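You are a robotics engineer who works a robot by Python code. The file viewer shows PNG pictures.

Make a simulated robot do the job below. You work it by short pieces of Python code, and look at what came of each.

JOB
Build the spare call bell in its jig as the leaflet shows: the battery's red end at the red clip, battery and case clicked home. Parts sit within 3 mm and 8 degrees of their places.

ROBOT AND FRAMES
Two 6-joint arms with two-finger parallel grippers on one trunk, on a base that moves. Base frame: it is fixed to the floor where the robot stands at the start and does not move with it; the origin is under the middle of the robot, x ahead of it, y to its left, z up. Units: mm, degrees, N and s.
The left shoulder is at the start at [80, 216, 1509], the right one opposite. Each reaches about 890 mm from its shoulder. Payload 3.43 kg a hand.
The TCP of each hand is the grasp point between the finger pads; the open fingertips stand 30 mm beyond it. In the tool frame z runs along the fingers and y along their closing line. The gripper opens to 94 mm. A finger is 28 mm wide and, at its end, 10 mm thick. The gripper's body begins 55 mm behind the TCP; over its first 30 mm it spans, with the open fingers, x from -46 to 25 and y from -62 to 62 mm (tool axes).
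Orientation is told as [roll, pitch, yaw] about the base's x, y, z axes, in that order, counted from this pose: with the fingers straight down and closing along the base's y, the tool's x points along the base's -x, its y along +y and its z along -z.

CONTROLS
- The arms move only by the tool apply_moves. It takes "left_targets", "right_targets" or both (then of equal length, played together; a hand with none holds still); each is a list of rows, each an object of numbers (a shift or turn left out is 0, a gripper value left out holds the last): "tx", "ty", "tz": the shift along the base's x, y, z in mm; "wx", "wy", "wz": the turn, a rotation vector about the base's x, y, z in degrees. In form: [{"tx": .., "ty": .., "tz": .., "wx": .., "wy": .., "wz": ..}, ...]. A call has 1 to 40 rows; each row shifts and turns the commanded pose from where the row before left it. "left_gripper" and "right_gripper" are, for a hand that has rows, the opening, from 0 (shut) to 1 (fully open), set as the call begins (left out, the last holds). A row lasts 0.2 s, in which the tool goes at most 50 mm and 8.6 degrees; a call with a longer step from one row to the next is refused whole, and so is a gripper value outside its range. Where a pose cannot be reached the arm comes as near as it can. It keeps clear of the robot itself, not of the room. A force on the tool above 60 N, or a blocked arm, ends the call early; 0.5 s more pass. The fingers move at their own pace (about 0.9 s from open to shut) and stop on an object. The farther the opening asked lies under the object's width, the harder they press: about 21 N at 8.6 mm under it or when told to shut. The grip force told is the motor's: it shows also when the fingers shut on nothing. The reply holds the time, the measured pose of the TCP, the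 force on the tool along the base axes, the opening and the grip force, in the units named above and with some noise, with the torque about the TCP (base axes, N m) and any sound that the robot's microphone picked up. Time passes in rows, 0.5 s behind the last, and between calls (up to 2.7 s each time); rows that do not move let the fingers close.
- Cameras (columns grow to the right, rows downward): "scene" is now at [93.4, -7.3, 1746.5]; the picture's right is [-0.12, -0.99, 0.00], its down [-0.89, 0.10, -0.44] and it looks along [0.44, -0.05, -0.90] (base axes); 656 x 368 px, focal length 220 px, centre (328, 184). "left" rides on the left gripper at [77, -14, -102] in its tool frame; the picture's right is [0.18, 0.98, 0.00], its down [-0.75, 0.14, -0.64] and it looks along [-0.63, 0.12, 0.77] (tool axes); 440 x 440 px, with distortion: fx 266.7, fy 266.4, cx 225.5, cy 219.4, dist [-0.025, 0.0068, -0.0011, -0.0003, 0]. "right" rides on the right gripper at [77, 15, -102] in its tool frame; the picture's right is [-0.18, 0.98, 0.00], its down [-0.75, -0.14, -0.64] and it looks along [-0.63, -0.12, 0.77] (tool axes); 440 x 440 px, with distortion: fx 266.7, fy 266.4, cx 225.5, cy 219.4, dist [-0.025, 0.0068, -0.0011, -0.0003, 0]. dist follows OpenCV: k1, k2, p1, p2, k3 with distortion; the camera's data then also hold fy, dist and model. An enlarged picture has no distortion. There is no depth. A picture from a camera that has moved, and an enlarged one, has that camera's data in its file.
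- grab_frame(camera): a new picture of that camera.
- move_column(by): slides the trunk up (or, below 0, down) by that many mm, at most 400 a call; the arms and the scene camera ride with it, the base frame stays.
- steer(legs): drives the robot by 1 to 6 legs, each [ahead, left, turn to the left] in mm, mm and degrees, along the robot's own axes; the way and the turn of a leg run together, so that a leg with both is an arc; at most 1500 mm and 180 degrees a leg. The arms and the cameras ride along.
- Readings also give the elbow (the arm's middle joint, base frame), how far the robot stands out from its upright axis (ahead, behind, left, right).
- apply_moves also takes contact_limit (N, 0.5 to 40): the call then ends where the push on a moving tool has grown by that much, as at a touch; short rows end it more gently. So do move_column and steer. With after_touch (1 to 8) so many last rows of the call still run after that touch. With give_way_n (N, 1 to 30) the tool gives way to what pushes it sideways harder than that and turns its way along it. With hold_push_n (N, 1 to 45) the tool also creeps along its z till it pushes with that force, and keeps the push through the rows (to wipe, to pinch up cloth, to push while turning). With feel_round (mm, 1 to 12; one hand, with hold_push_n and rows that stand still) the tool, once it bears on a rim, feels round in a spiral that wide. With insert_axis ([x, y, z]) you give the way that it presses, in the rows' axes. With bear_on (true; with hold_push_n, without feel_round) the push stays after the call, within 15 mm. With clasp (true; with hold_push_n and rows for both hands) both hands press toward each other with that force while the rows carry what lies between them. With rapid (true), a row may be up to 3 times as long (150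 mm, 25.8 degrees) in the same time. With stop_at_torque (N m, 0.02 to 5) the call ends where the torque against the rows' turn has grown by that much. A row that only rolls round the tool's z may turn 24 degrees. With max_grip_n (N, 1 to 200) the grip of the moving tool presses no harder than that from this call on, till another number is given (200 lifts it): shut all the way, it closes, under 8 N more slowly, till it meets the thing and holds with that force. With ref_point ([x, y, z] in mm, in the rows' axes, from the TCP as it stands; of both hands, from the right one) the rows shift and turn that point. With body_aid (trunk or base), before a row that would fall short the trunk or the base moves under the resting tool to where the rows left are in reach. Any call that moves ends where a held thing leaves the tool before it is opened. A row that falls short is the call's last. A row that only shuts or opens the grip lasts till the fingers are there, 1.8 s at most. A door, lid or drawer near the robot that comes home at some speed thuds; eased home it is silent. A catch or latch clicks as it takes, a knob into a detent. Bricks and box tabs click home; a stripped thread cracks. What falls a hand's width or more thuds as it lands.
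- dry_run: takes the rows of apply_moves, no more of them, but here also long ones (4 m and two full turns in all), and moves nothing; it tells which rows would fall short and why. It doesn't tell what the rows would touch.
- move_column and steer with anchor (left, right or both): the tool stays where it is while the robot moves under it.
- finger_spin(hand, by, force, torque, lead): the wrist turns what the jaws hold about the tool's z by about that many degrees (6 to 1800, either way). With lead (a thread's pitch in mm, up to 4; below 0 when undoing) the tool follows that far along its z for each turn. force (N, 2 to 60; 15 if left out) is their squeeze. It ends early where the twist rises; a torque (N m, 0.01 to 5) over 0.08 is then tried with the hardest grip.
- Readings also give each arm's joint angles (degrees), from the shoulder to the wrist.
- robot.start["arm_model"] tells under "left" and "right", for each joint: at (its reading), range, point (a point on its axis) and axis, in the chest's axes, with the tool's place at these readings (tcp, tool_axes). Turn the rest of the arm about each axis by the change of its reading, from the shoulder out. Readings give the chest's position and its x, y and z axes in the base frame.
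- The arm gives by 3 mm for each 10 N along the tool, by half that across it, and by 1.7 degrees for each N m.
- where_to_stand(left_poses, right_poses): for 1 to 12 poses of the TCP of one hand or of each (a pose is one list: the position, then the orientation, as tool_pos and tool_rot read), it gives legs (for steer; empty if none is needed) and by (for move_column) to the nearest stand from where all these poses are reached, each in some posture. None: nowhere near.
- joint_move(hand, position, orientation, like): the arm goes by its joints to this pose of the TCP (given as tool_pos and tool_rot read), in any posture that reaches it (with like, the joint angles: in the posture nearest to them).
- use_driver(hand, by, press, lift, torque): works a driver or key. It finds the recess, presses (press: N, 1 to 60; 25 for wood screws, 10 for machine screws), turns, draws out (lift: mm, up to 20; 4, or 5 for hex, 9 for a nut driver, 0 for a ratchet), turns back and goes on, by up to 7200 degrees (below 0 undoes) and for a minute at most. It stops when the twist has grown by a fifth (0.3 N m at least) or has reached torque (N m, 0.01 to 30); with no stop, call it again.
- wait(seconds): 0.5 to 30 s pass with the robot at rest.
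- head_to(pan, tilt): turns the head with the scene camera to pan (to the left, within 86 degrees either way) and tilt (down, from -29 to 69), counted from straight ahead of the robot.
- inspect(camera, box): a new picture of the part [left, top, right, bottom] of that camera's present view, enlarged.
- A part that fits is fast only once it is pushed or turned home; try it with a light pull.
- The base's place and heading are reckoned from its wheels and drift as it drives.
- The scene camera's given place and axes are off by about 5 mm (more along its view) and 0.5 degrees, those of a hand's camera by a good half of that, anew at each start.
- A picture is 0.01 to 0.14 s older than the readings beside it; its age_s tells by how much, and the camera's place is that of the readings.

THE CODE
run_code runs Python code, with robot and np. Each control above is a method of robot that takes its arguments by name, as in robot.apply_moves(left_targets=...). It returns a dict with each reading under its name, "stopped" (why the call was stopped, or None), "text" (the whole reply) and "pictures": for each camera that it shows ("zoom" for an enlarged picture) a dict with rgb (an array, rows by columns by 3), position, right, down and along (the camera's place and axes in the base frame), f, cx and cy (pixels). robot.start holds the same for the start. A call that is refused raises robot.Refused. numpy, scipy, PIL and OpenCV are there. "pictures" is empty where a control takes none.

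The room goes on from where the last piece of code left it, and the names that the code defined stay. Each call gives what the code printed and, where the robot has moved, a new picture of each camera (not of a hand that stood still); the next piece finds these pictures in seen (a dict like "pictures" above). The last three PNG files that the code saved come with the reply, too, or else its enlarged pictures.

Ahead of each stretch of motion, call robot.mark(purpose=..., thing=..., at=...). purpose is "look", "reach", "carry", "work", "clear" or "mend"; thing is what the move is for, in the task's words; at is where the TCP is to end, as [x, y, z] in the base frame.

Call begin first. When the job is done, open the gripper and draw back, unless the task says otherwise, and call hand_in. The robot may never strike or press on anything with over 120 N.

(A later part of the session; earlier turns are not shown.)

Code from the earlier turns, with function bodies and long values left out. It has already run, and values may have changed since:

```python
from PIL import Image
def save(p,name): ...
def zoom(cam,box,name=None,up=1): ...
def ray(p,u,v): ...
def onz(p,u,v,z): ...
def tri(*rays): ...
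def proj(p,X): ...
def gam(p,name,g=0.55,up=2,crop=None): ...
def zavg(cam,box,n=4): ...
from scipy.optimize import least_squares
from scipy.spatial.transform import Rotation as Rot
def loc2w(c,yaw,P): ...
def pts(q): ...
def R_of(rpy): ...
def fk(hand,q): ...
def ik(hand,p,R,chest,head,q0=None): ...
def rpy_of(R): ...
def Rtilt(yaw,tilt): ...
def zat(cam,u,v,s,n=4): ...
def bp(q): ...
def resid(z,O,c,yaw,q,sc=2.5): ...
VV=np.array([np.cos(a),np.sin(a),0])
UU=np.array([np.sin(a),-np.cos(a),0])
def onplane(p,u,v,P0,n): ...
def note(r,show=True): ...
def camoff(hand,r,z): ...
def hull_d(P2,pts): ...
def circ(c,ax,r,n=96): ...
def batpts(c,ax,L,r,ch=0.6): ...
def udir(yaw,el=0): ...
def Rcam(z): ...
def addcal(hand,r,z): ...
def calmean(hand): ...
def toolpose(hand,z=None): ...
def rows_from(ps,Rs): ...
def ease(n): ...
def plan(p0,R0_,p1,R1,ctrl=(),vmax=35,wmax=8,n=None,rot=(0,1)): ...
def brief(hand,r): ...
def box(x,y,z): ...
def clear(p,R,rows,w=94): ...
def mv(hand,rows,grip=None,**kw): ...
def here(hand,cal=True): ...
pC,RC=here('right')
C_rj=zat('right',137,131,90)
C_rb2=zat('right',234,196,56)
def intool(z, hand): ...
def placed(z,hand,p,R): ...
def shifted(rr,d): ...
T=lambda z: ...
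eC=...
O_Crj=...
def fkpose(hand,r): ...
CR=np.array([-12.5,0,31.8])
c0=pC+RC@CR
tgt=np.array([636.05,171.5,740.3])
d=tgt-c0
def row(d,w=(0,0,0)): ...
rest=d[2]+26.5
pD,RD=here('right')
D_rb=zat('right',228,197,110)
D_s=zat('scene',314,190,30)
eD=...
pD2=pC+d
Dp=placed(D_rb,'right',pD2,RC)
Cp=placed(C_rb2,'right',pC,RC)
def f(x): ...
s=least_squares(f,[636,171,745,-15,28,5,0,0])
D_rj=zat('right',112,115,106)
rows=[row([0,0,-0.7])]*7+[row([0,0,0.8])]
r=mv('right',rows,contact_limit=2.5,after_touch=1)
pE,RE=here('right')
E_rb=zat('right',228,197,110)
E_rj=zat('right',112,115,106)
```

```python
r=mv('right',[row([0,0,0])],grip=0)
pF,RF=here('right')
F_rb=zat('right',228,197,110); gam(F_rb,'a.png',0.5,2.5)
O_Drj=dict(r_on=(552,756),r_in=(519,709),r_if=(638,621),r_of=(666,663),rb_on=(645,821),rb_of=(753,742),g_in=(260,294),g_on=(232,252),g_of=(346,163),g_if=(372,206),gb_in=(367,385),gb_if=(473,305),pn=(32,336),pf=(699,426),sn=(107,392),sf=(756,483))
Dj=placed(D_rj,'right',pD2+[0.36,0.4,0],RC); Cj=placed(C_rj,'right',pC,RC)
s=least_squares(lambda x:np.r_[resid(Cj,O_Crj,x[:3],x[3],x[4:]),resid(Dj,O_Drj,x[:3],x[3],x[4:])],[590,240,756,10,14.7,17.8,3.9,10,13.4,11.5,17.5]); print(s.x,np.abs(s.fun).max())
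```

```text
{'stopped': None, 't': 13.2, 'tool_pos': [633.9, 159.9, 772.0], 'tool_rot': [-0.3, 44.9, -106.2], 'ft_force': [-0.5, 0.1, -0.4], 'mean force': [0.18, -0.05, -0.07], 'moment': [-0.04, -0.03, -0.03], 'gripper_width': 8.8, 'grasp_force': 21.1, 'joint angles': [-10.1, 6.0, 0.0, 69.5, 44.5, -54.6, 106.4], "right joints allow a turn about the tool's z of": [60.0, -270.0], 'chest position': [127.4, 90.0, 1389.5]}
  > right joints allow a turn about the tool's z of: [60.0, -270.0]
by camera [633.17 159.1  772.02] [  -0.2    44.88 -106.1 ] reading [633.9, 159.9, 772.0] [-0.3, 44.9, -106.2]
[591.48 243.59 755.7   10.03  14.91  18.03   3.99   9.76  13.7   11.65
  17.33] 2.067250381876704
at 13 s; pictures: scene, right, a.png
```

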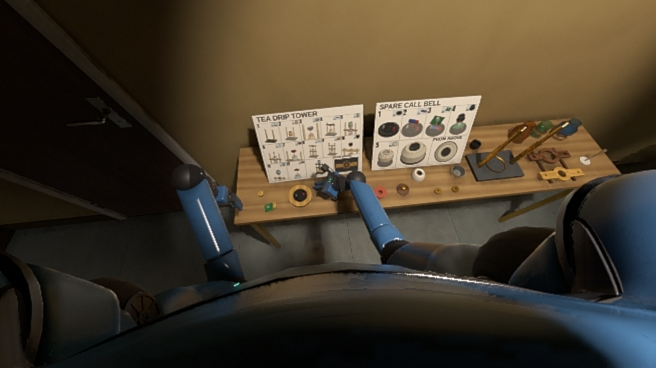

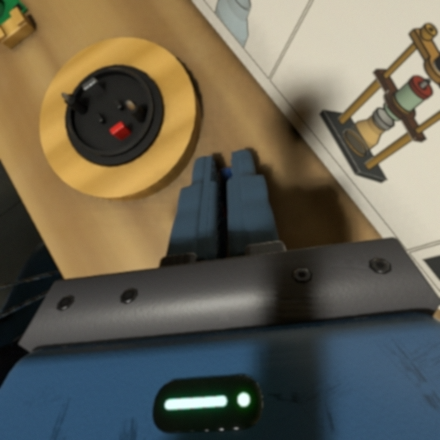

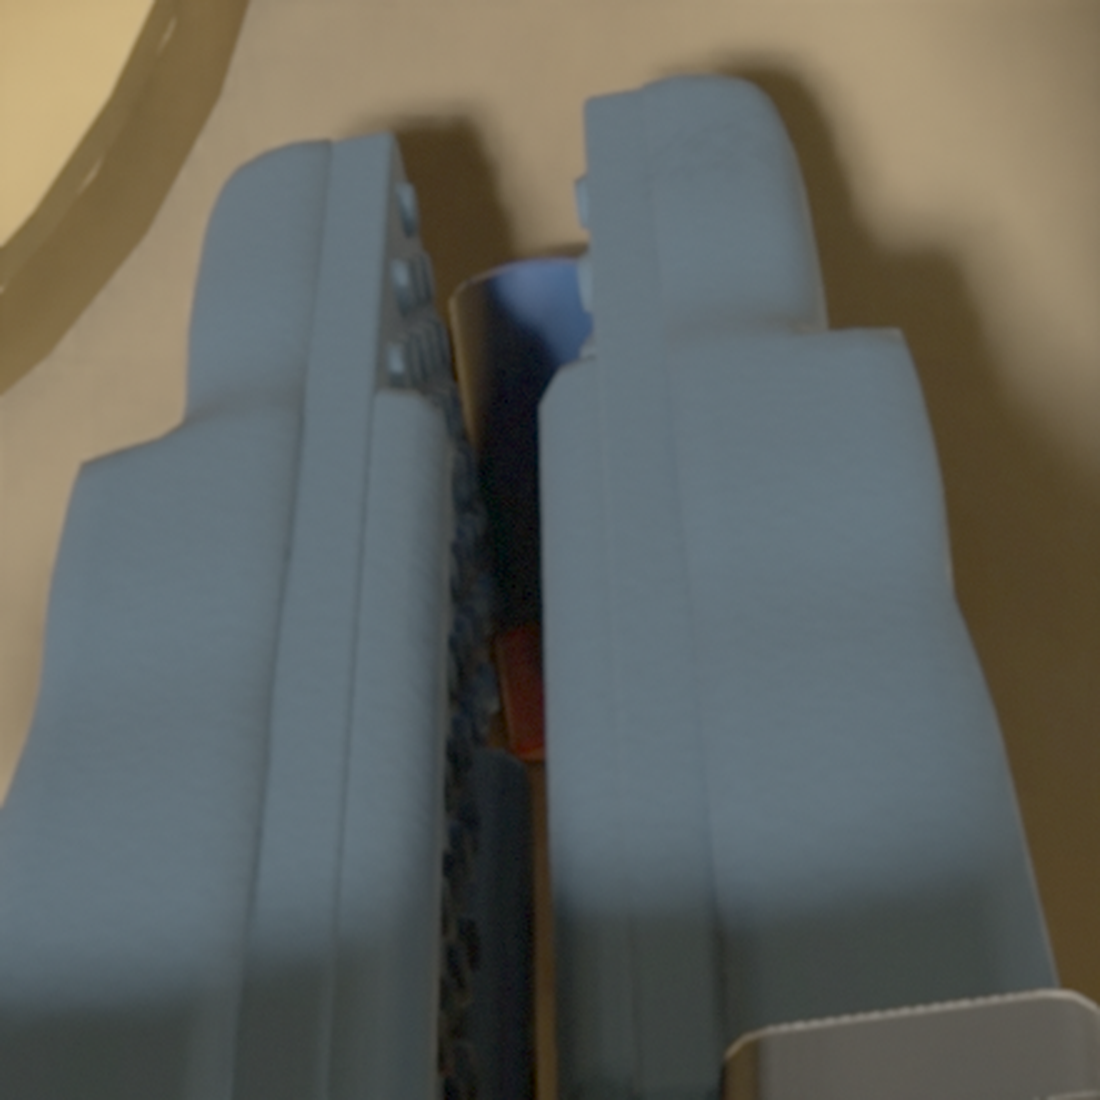

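```python
Q=s.x[4:].copy(); ZF=755.7
eF=np.array([(449,305),(480,276),(530,260),(570,257),(535,761),(508,743),(493,635),(458,380)])/2.5
pF2=np.array([pF[0],pF[1],pD2[2]]); Fp=placed(F_rb,'right',pF2,RC)
sb=least_squares(lambda x:hull_d(proj(Fp,batpts([x[0],x[1],744.8],udir(-15.9),28.02,5.0)),eF),[636,171]); print(sb.x,sb.fun.round(1))
BAT_T=RC.T@(np.r_[sb.x,744.8]-pF2); print('battery in tool',BAT_T)
O_Erj=dict(r_on=(563,753),r_in=(530,707),r_if=(649,619),r_of=(676,661),rb_on=(655,818),rb_of=(763,740),g_in=(271,292),g_on=(243,250),g_of=(357,162),g_if=(383,205),pn=(44,335),pf=(711,424))
Ej=placed(E_rj,'right',pF2,RC)
sj=least_squares(lambda x:resid(Ej,O_Erj,[x[0],x[1],ZF],x[2],Q),[590,240,10]); print(sj.x,np.abs(sj.fun).max())
J=np.r_[sj.x[:2],ZF]; JY=sj.x[2]
R1=Rot.from_euler('z',JY+15.9,degrees=True).as_matrix()@RC
p1=J+[0,0,22]-R1@BAT_T
rows=plan(pF2,RC,p1,R1,ctrl=[pF2+[0,0,60],p1+[0,0,40]],vmax=18,rot=(0.12,0.9)); print(len(rows),p1,clear(pF2,RC,rows,10))
pp=pF2.copy();RR=RC.copy()
for q in rows:
    pp=pp+[q['tx'],q['ty'],q['tz']]; RR=Rot.from_rotvec([q['wx'],q['wy'],q['wz']],degrees=True).as_matrix()@RR; b=pp+RR@BAT_T-J; print(np.array([b@UU,b@VV,b[2]]),end=' ')
robot.mark(purpose='carry',thing='battery',at=[float(v) for v in p1-[0,0,12]])
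r=mv('right',rows)
pG,RG=here('right'); pGc,RGc=p1,R1
G_rj=zat('right',229,190,130); gam(G_rj,'a.png',0.45,2.5)
G_rb=zat('right',228,197,110); gam(G_rb,'b.png',0.45,2.5)
G_s=zat('scene',300,193,26); gam(G_s,'c.png',0.6,2)
```

```text
[636.63 172.04] [-0.  -1.1  0.3  0.6 -0.1 -0.1  0.1  0.4]
battery in tool [-9.49 -0.23 28.45]
[592.65 243.71  10.07] 1.7298832905599397
10 [595.2  230.56 804.53] [ 27.74 782.53 745.01]
[77.96 31.1  -6.39] [76.73 30.69  2.52] [72.1  28.59 15.22] [61.5  24.18 29.58] [47.14 18.48 39.72] [30.56 12.   44.71] [13.58  5.34 42.86] [ 3.48  1.2  34.81] [ 0.35  0.11 26.49] [ 0.  0. 22.] {'stopped': None, 't': 15.5, 'tool_pos': [595.2, 230.4, 804.5], 'tool_rot': [-0.3, 44.9, -80.4], 'ft_force': [0.4, 0.0, -1.0], 'moment': [-0.05, -0.02, -0.04], 'gripper_width': 8.8, 'grasp_force': 20.8, 'joint angles': [-17.3, 13.2, 0.0, 66.2, 45.8, -70.3, 95.0], "right joints allow a turn about the tool's z of": [70.0, -260.0], 'chest position': [127.4, 90.0, 1389.5]}
  > right joints allow a turn about the tool's z of: [70.0, -260.0]
by camera [596.24 229.56 804.63] [ -0.13  44.97 -80.18] reading [595.2, 230.4, 804.5] [-0.3, 44.9, -80.4]
at 16 s; pictures: scene, right, a.png, b.png, c.png
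```

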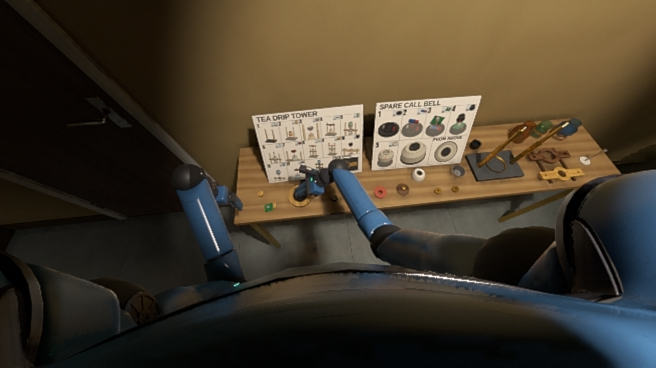

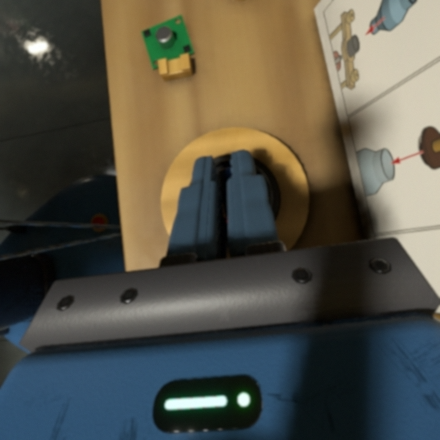

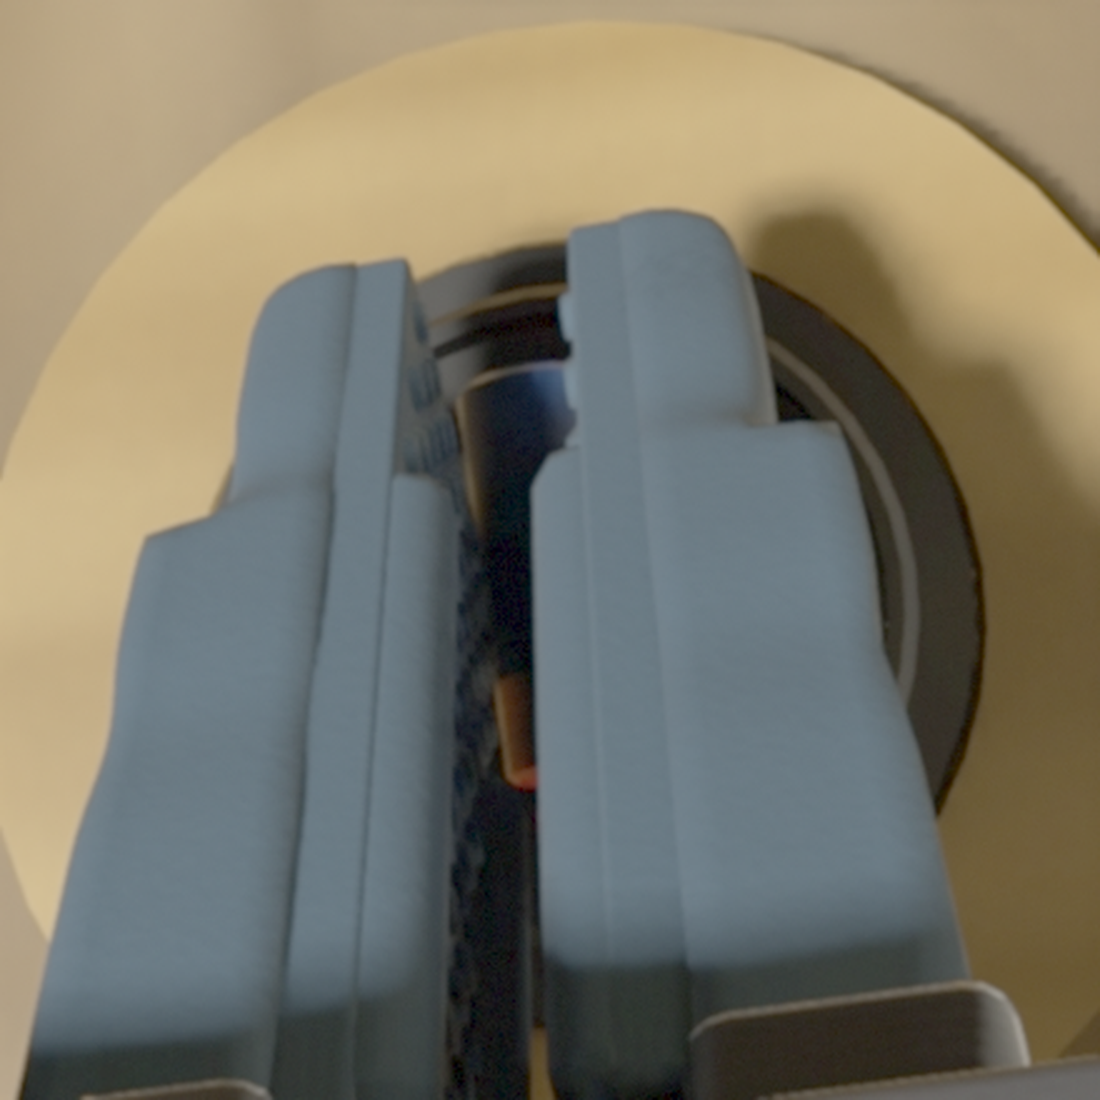

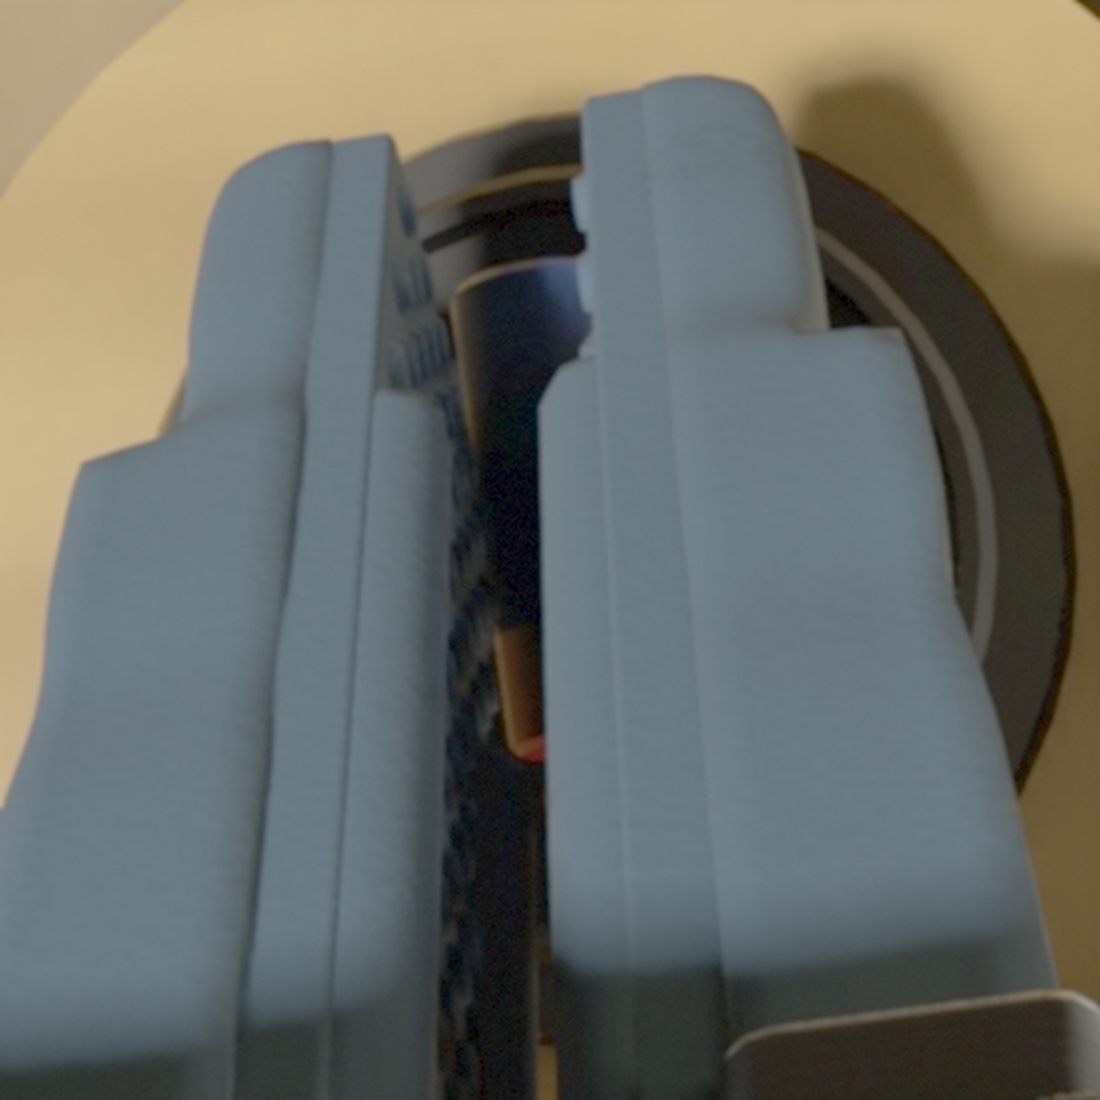

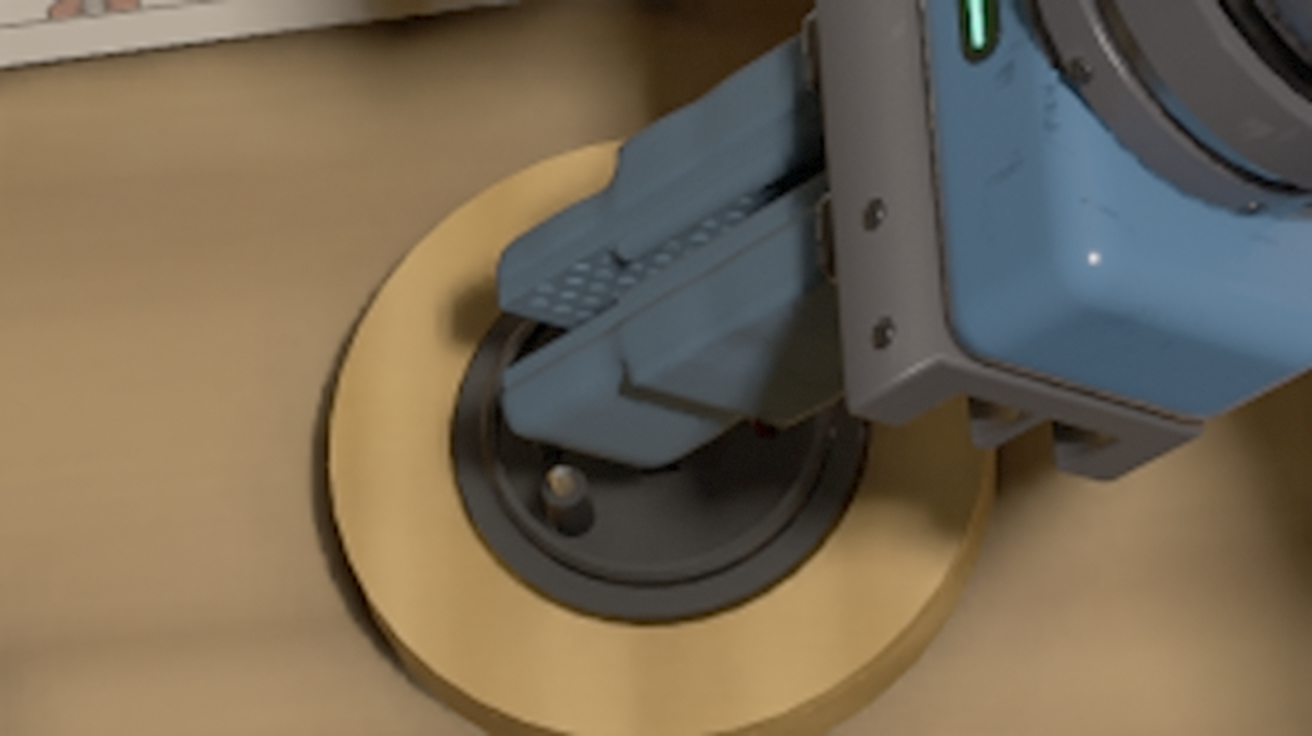

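```python
from scipy.ndimage import map_coordinates, gaussian_filter1d
from PIL import ImageDraw
ZU=np.array([0,0,1.])
def fitcirc(z,pts,x0,free):
    x0=np.array(x0,float); idx=[i for i,c in enumerate('xyzr') if c in free]
    def f(v):
        x=x0.copy(); x[idx]=v; return hull_d(proj(z,circ(x[:3],ZU,x[3],180)),pts)
    s=least_squares(f,x0[idx]); x=x0.copy(); x[idx]=s.x; return x,s.fun
def overlay(z,curves,name,g=0.45,up=2.5):
    a=(np.asarray(z['rgb'])/255.)**g*255; im=Image.fromarray(a.astype('uint8')); im=im.resize((int(im.width*up),int(im.height*up)),Image.LANCZOS); dr=ImageDraw.Draw(im)
    for P,col in curves:
        for u,v in proj(z,P)*up: dr.ellipse([u-1.2,v-1.2,u+1.2,v+1.2],fill=col)
    im.save(name)
sC=least_squares(lambda x:resid(Cj,O_Crj,[x[0],x[1],ZF],x[2],Q),[590,240,10]); print(sC.x)
oC=np.array([(570,42),(400,72),(200,208),(60,440),(35,590),(95,825),(260,1003),(500,1072),(800,980),(990,750),(1042,520),(930,195),(760,80)])/2.5
rC=np.array([(540,84),(350,126),(168,278),(72,560),(108,760),(240,905),(480,980),(750,890),(915,690),(952,500),(860,215),(700,112)])/2.5
xo,e=fitcirc(Cj,oC,[*sC.x[:2],ZF,31],'zr'); print(xo,e.round(1))
xr,e=fitcirc(Cj,rC,[*sC.x[:2],ZF+3,26],'zr'); print(xr,e.round(1))
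Gp=placed(G_rb,'right',pGc,RGc)
oG=np.array([(405,162),(490,127),(570,114),(800,147),(900,203),(1000,325),(1060,465),(1074,560),(1060,680),(1018,790)])/2.5
rG=np.array([(420,210),(490,178),(570,165),(825,232),(930,343),(985,460),(997,570),(985,660)])/2.5
a1,e=fitcirc(Gp,oG,xo,'xy'); print(a1,e.round(1)); a2,e=fitcirc(Gp,rG,xr,'xy'); print(a2,e.round(1)); print('J',J)
def seg(a,b,n=12): return np.linspace(a,b,n)
def clipc(c,yaw):
    ci,co,cw,ch=Q[:4]; out=[]
    for s_ in (1,-1):
        K=[(s_*ci,-cw,ch),(s_*co,-cw,ch),(s_*co,cw,ch),(s_*ci,cw,ch)]
        out+=[loc2w(c,yaw,seg(K[i],K[(i+1)%4])) for i in range(4)]
    return np.vstack(out)
Jg=np.r_[(a1[:2]+a2[:2])/2,ZF]
overlay(Gp,[(circ([*Jg[:2],xo[2]],ZU,xo[3],150),'red'),(circ([*Jg[:2],xr[2]],ZU,xr[3],150),'lime'),(clipc(Jg,JY),'yellow'),(batpts(pGc+RGc@BAT_T,udir(JY),28,5)[::2],'cyan')],'a.png')
```

```text
[591.43 243.56  10.  ]
[591.43 243.56 755.2   31.27] [-1.3  0.7 -0.   1.4  2.  -0.4 -0.5  0.5  2.   0.1 -1.1 -0.3 -2.8]
[591.43 243.56 758.43  26.98] [-2.4  0.1  0.9  0.6  3.  -0.9 -1.2 -0.   1.5 -0.7  1.7 -2.4]
[592.33 244.01 755.2   31.27] [-0.1  0.6 -0.3  0.5  1.4 -1.8 -1.   0.2  0.5  1. ]
[591.62 243.56 758.43  26.98] [-1.6  0.6  0.3  0.8 -0.6  0.2 -0.3 -0.4]
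J [592.65 243.71 755.7 ]
at 16 s; pictures: a.png
```

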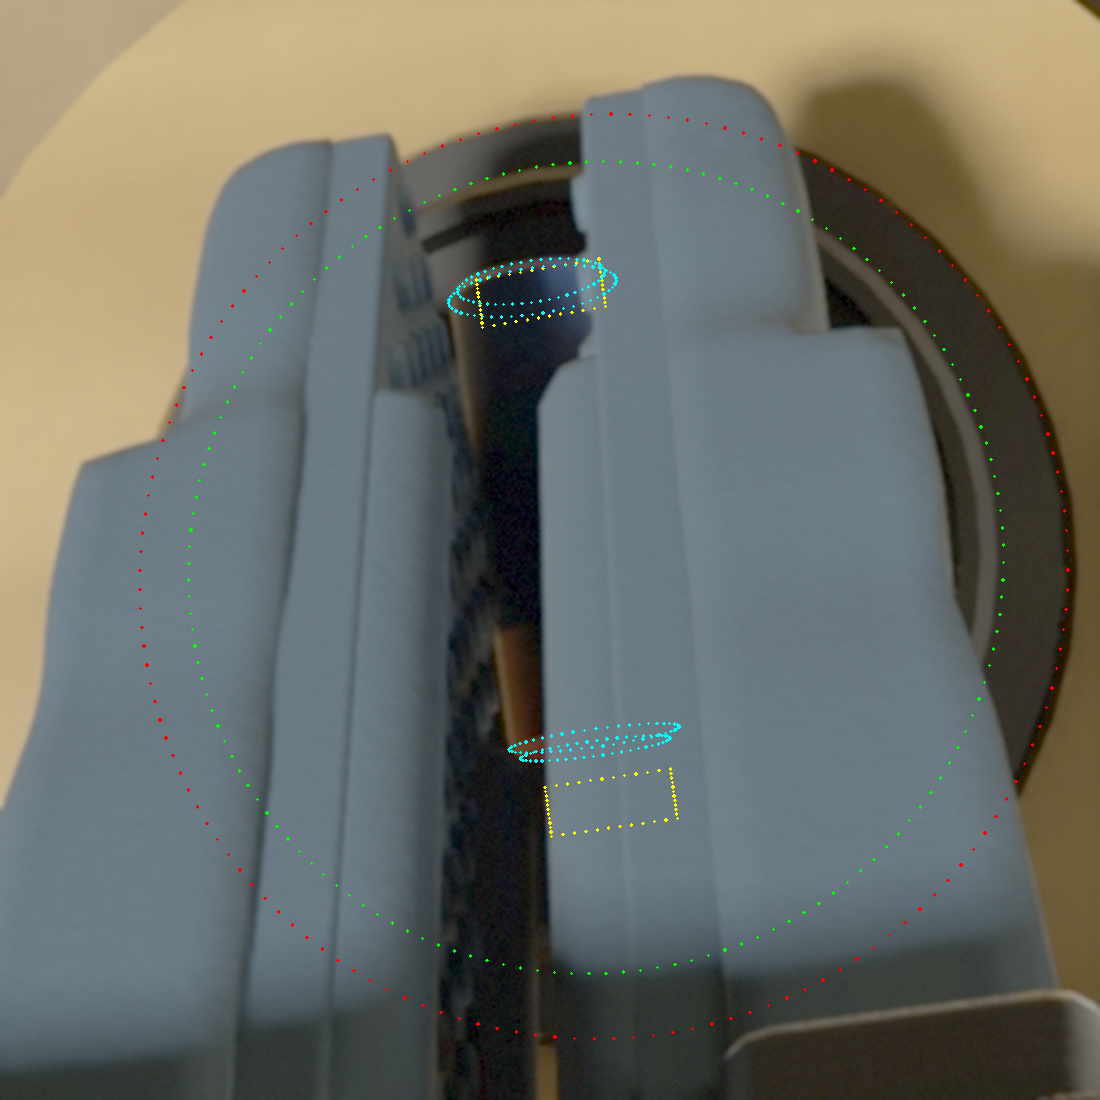

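```python
rows=[row([-0.2,0.03,-2.5])]*3+[row([0,0,-0.9])]*11
r=mv('right',rows,contact_limit=3)
pH,RH=here('right'); print('battery above floor',(pH+RH@BAT_T)-Jg)
H_rb=zat('right',228,197,110); gam(H_rb,'a.png',0.45,2.5)
H_s=zat('scene',300,193,26); gam(H_s,'c.png',0.6,2)
```

```text
{'stopped': "stopped in row 10 (right hand): the force on the tool changed by as much as was asked; the commanded pose now lies on the row's line, as far along as the tool got", 't': 18.0, 'tool_pos': [595.5, 232.4, 794.4], 'tool_rot': [-0.4, 44.9, -80.4], 'ft_force': [-0.1, -0.1, 0.1], 'moment': [0.02, -0.01, 0.01], 'gripper_width': 8.8, 'grasp_force': 20.9, 'joint angles': [-17.4, 13.8, 0.0, 63.4, 46.3, -68.6, 93.5], "right joints allow a turn about the tool's z of": [80.0, -260.0], 'chest position': [128.4, 91.1, 1389.3]}
  > right joints allow a turn about the tool's z of: [80.0, -260.0]
  > stopped in row 10 (right hand): the force on the tool changed by as much as was asked; the commanded pose now lies on the row's line, as far along as the tool got
by camera [596.14 229.79 792.52] [ -0.08  44.96 -80.26] reading [595.5, 232.4, 794.4] [-0.4, 44.9, -80.4]
battery above floor [ 1.63 -0.84  9.98]
at 18 s; pictures: scene, right, a.png, c.png
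```

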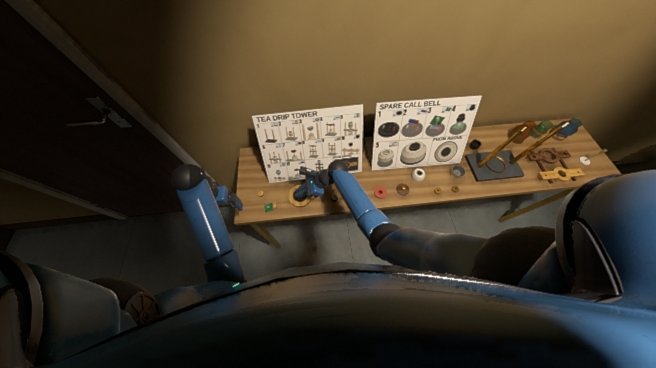

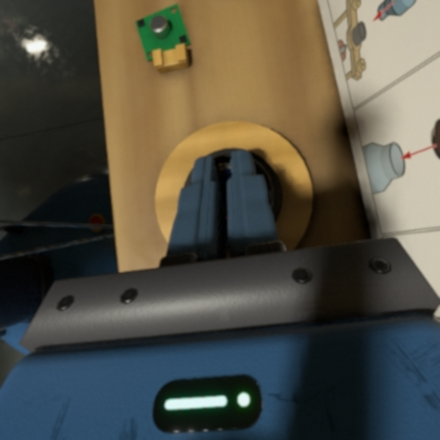

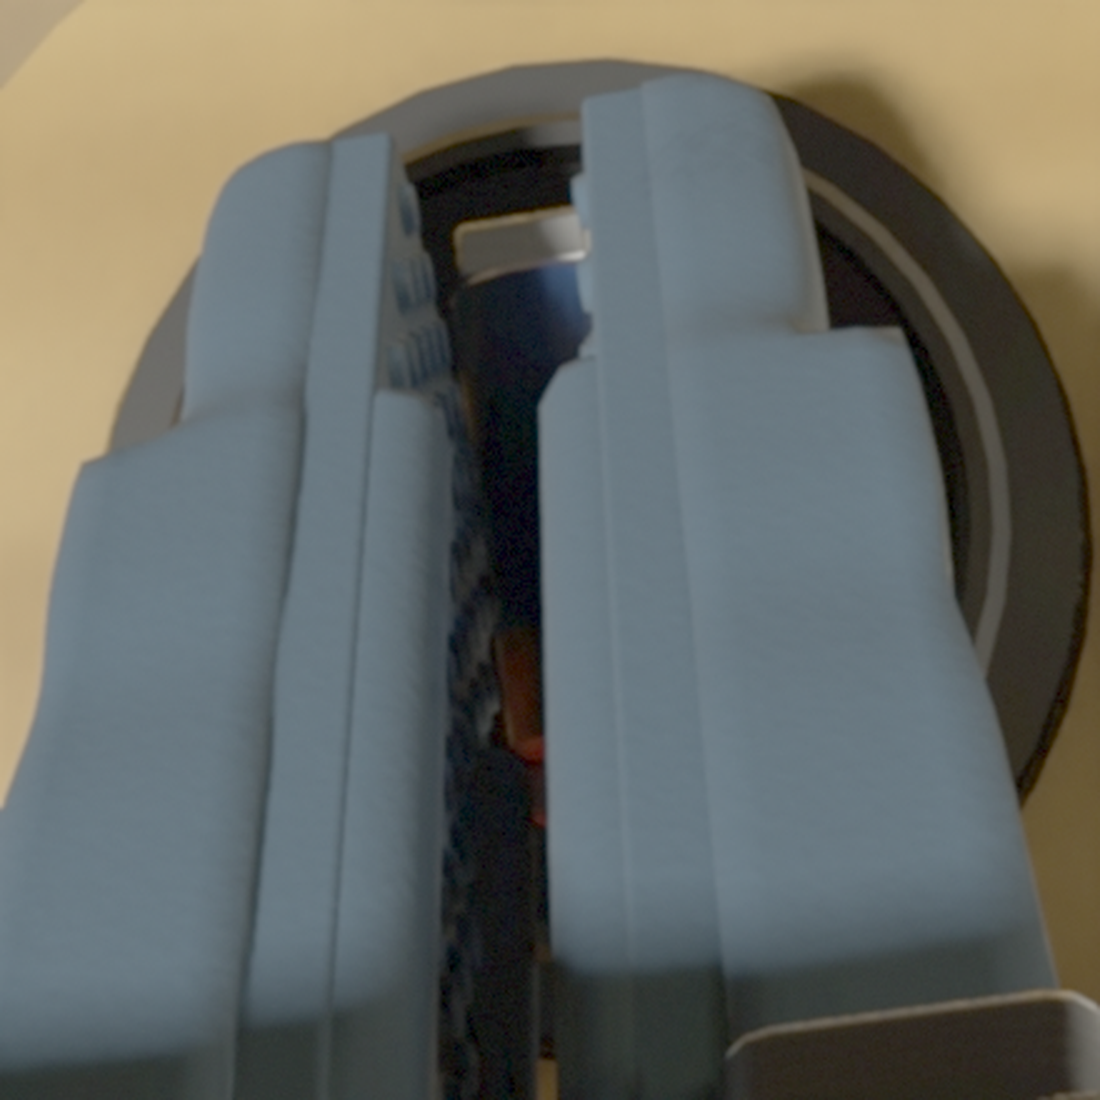

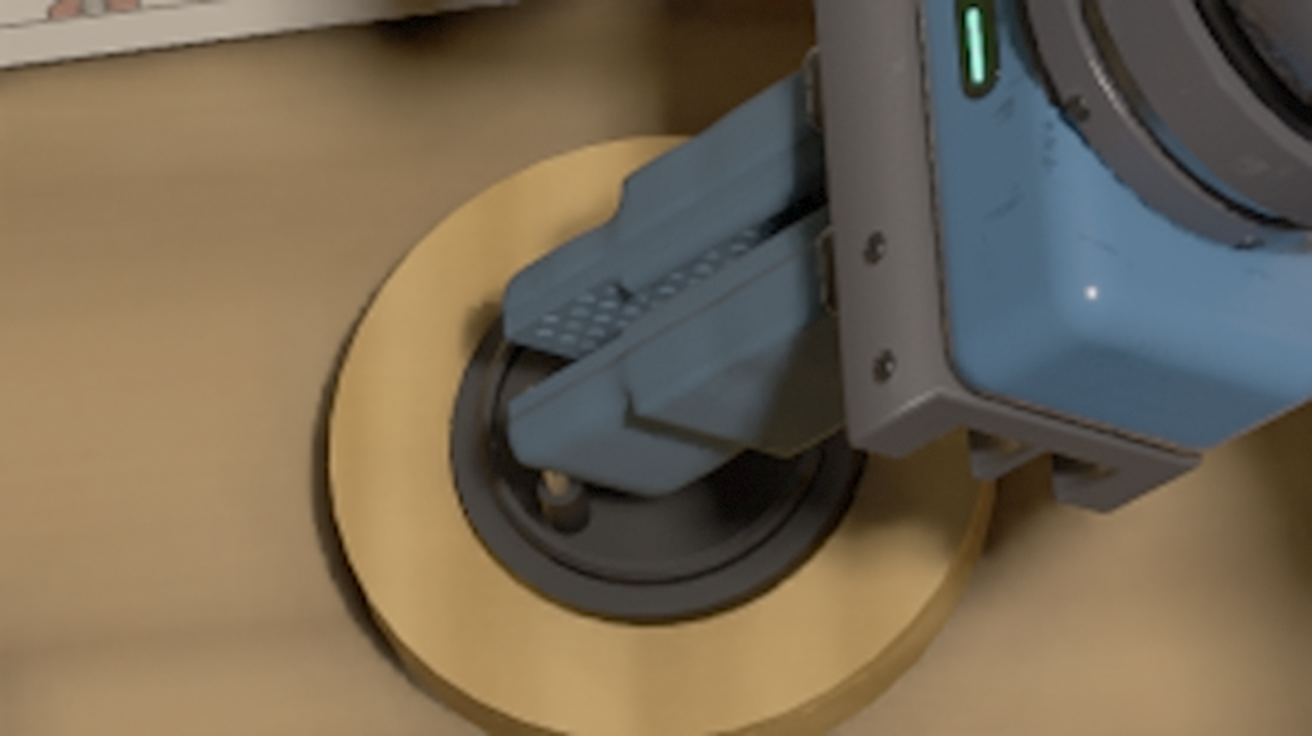

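```python
pHc=pGc+[-0.6,0.09,-12]
Hp=placed(H_rb,'right',pHc,RGc)
oH=np.array([(108,448),(140,352),(192,266),(335,134),(430,88),(520,63),(610,58),(700,68),(790,98),(910,172),(1010,287),(1075,430),(1091,540),(1080,660),(1022,805)])/2.5
a1,e=fitcirc(Hp,oH,xo,'xy'); print(a1,e.round(1)); a1z,e=fitcirc(Hp,oH,xo,'xyz'); print(a1z,e.round(1))
O=dict(g_on=(450,221),r_on=(532,828))
s=least_squares(lambda x:resid(Hp,O,[x[0],x[1],ZF],x[2],Q),[590,240,10]); print(s.x,s.fun)
print('battery',pHc+RGc@BAT_T)
overlay(Hp,[(circ([*a1[:2],xo[2]],ZU,xo[3],150),'red'),(clipc(np.r_[s.x[:2],ZF],s.x[2]),'yellow'),(batpts(pHc+RGc@BAT_T,udir(JY),28,5)[::2],'cyan')],'a.png')
H_l=robot.grab_frame(camera='left')['pictures']['left']; gam(H_l,'b.png',0.7,2)
H_z=zat('right',227,193,70,8); gam(H_z,'c.png',0.4,2.5)
```

```text
[591.84 243.47 755.2   31.27] [ 0.3  0.9  0.6  0.6  0.6  1.2  0.6  0.5 -0.5 -1.3 -1.8 -0.1  0.8  1.8
  2.2]
[591.87 243.1  756.2   31.27] [-1.1 -0.2 -0.2  0.3  0.5  1.3  0.7  0.7 -0.3 -1.1 -1.8 -0.4  0.2  0.9
  0.7]
[591.67 243.99  10.06] [ 0.32  1.85 -0.26 -1.78]
battery [592.05 243.8  765.7 ]
at 18 s; pictures: a.png, b.png, c.png
```

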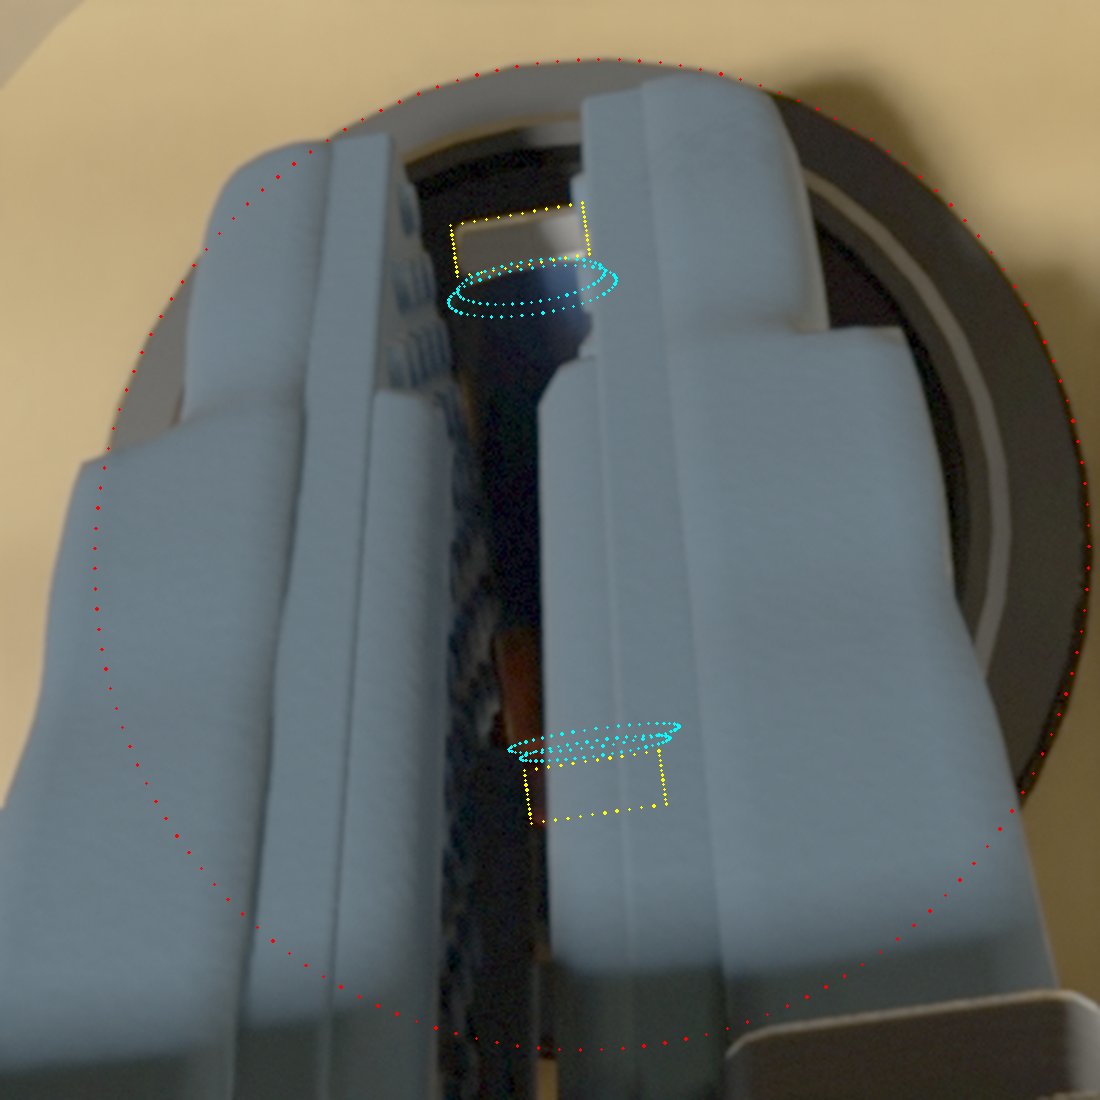

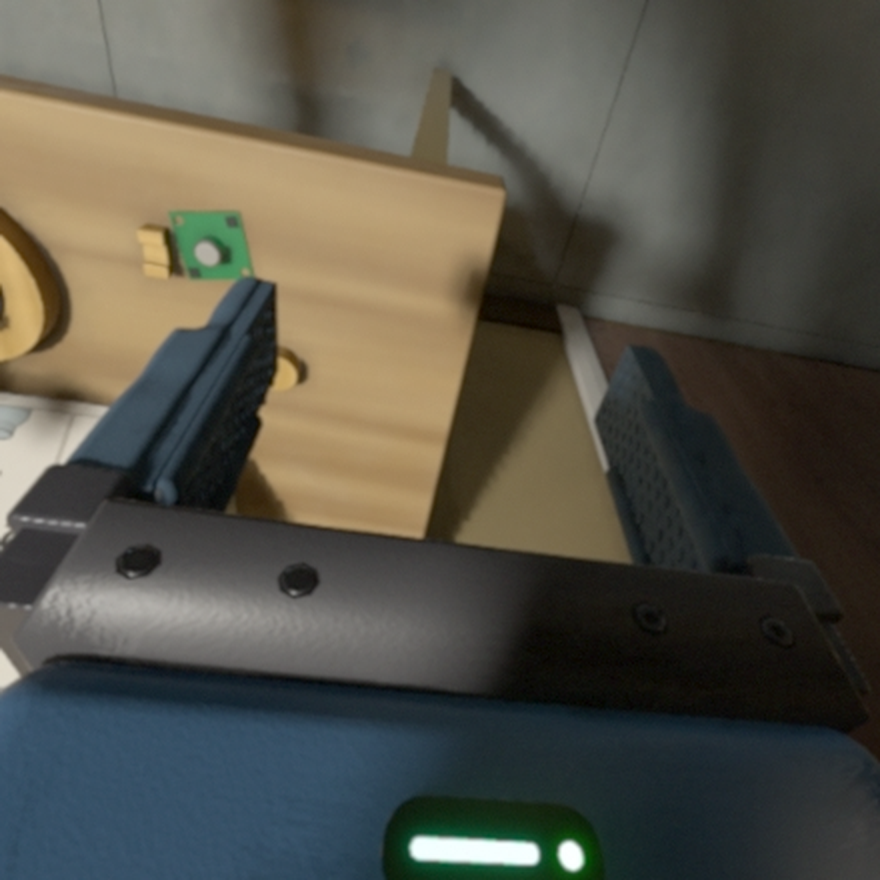

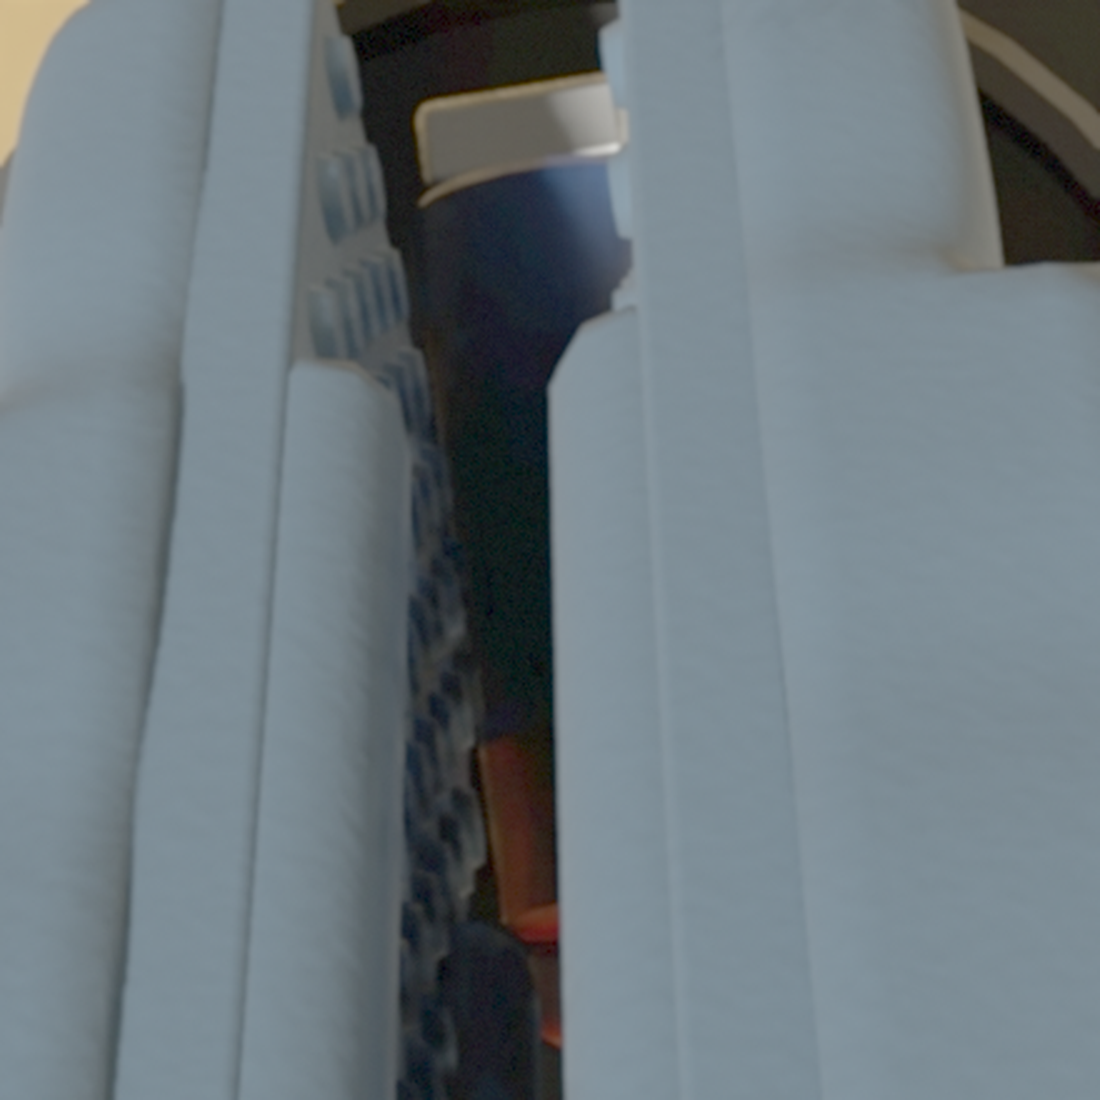

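```python
rows=[row([0,0,0.5]),row([0,0,0]),row([0,0,0]),row([0,0,0]),row([0,0,0.5]),row([0,0,3]),row([0,0,4]),row([0,0,3])]
r=mv('right',rows,grip=14)
pI,RI=here('right')
I_rb=zat('right',228,197,110); gam(I_rb,'a.png',0.45,2.5)
I_s=zat('scene',300,193,26); gam(I_s,'c.png',0.6,2)
```

```text
{'stopped': None, 't': 20.2, 'tool_pos': [595.0, 231.1, 804.3], 'tool_rot': [-0.3, 45.0, -80.3], 'ft_force': [0.1, 0.2, -0.4], 'moment': [0.02, -0.01, -0.03], 'gripper_width': 13.9, 'grasp_force': 0.1, 'joint angles': [-17.5, 13.1, 0.0, 66.3, 45.7, -70.2, 95.2], "right joints allow a turn about the tool's z of": [70.0, -260.0], 'chest position': [128.1, 91.0, 1389.4]}
  > right joints allow a turn about the tool's z of: [70.0, -260.0]
by camera [595.08 229.41 804.24] [ -0.11  45.02 -80.29] reading [595.0, 231.1, 804.3] [-0.3, 45.0, -80.3]
at 20 s; pictures: scene, right, a.png, c.png
```

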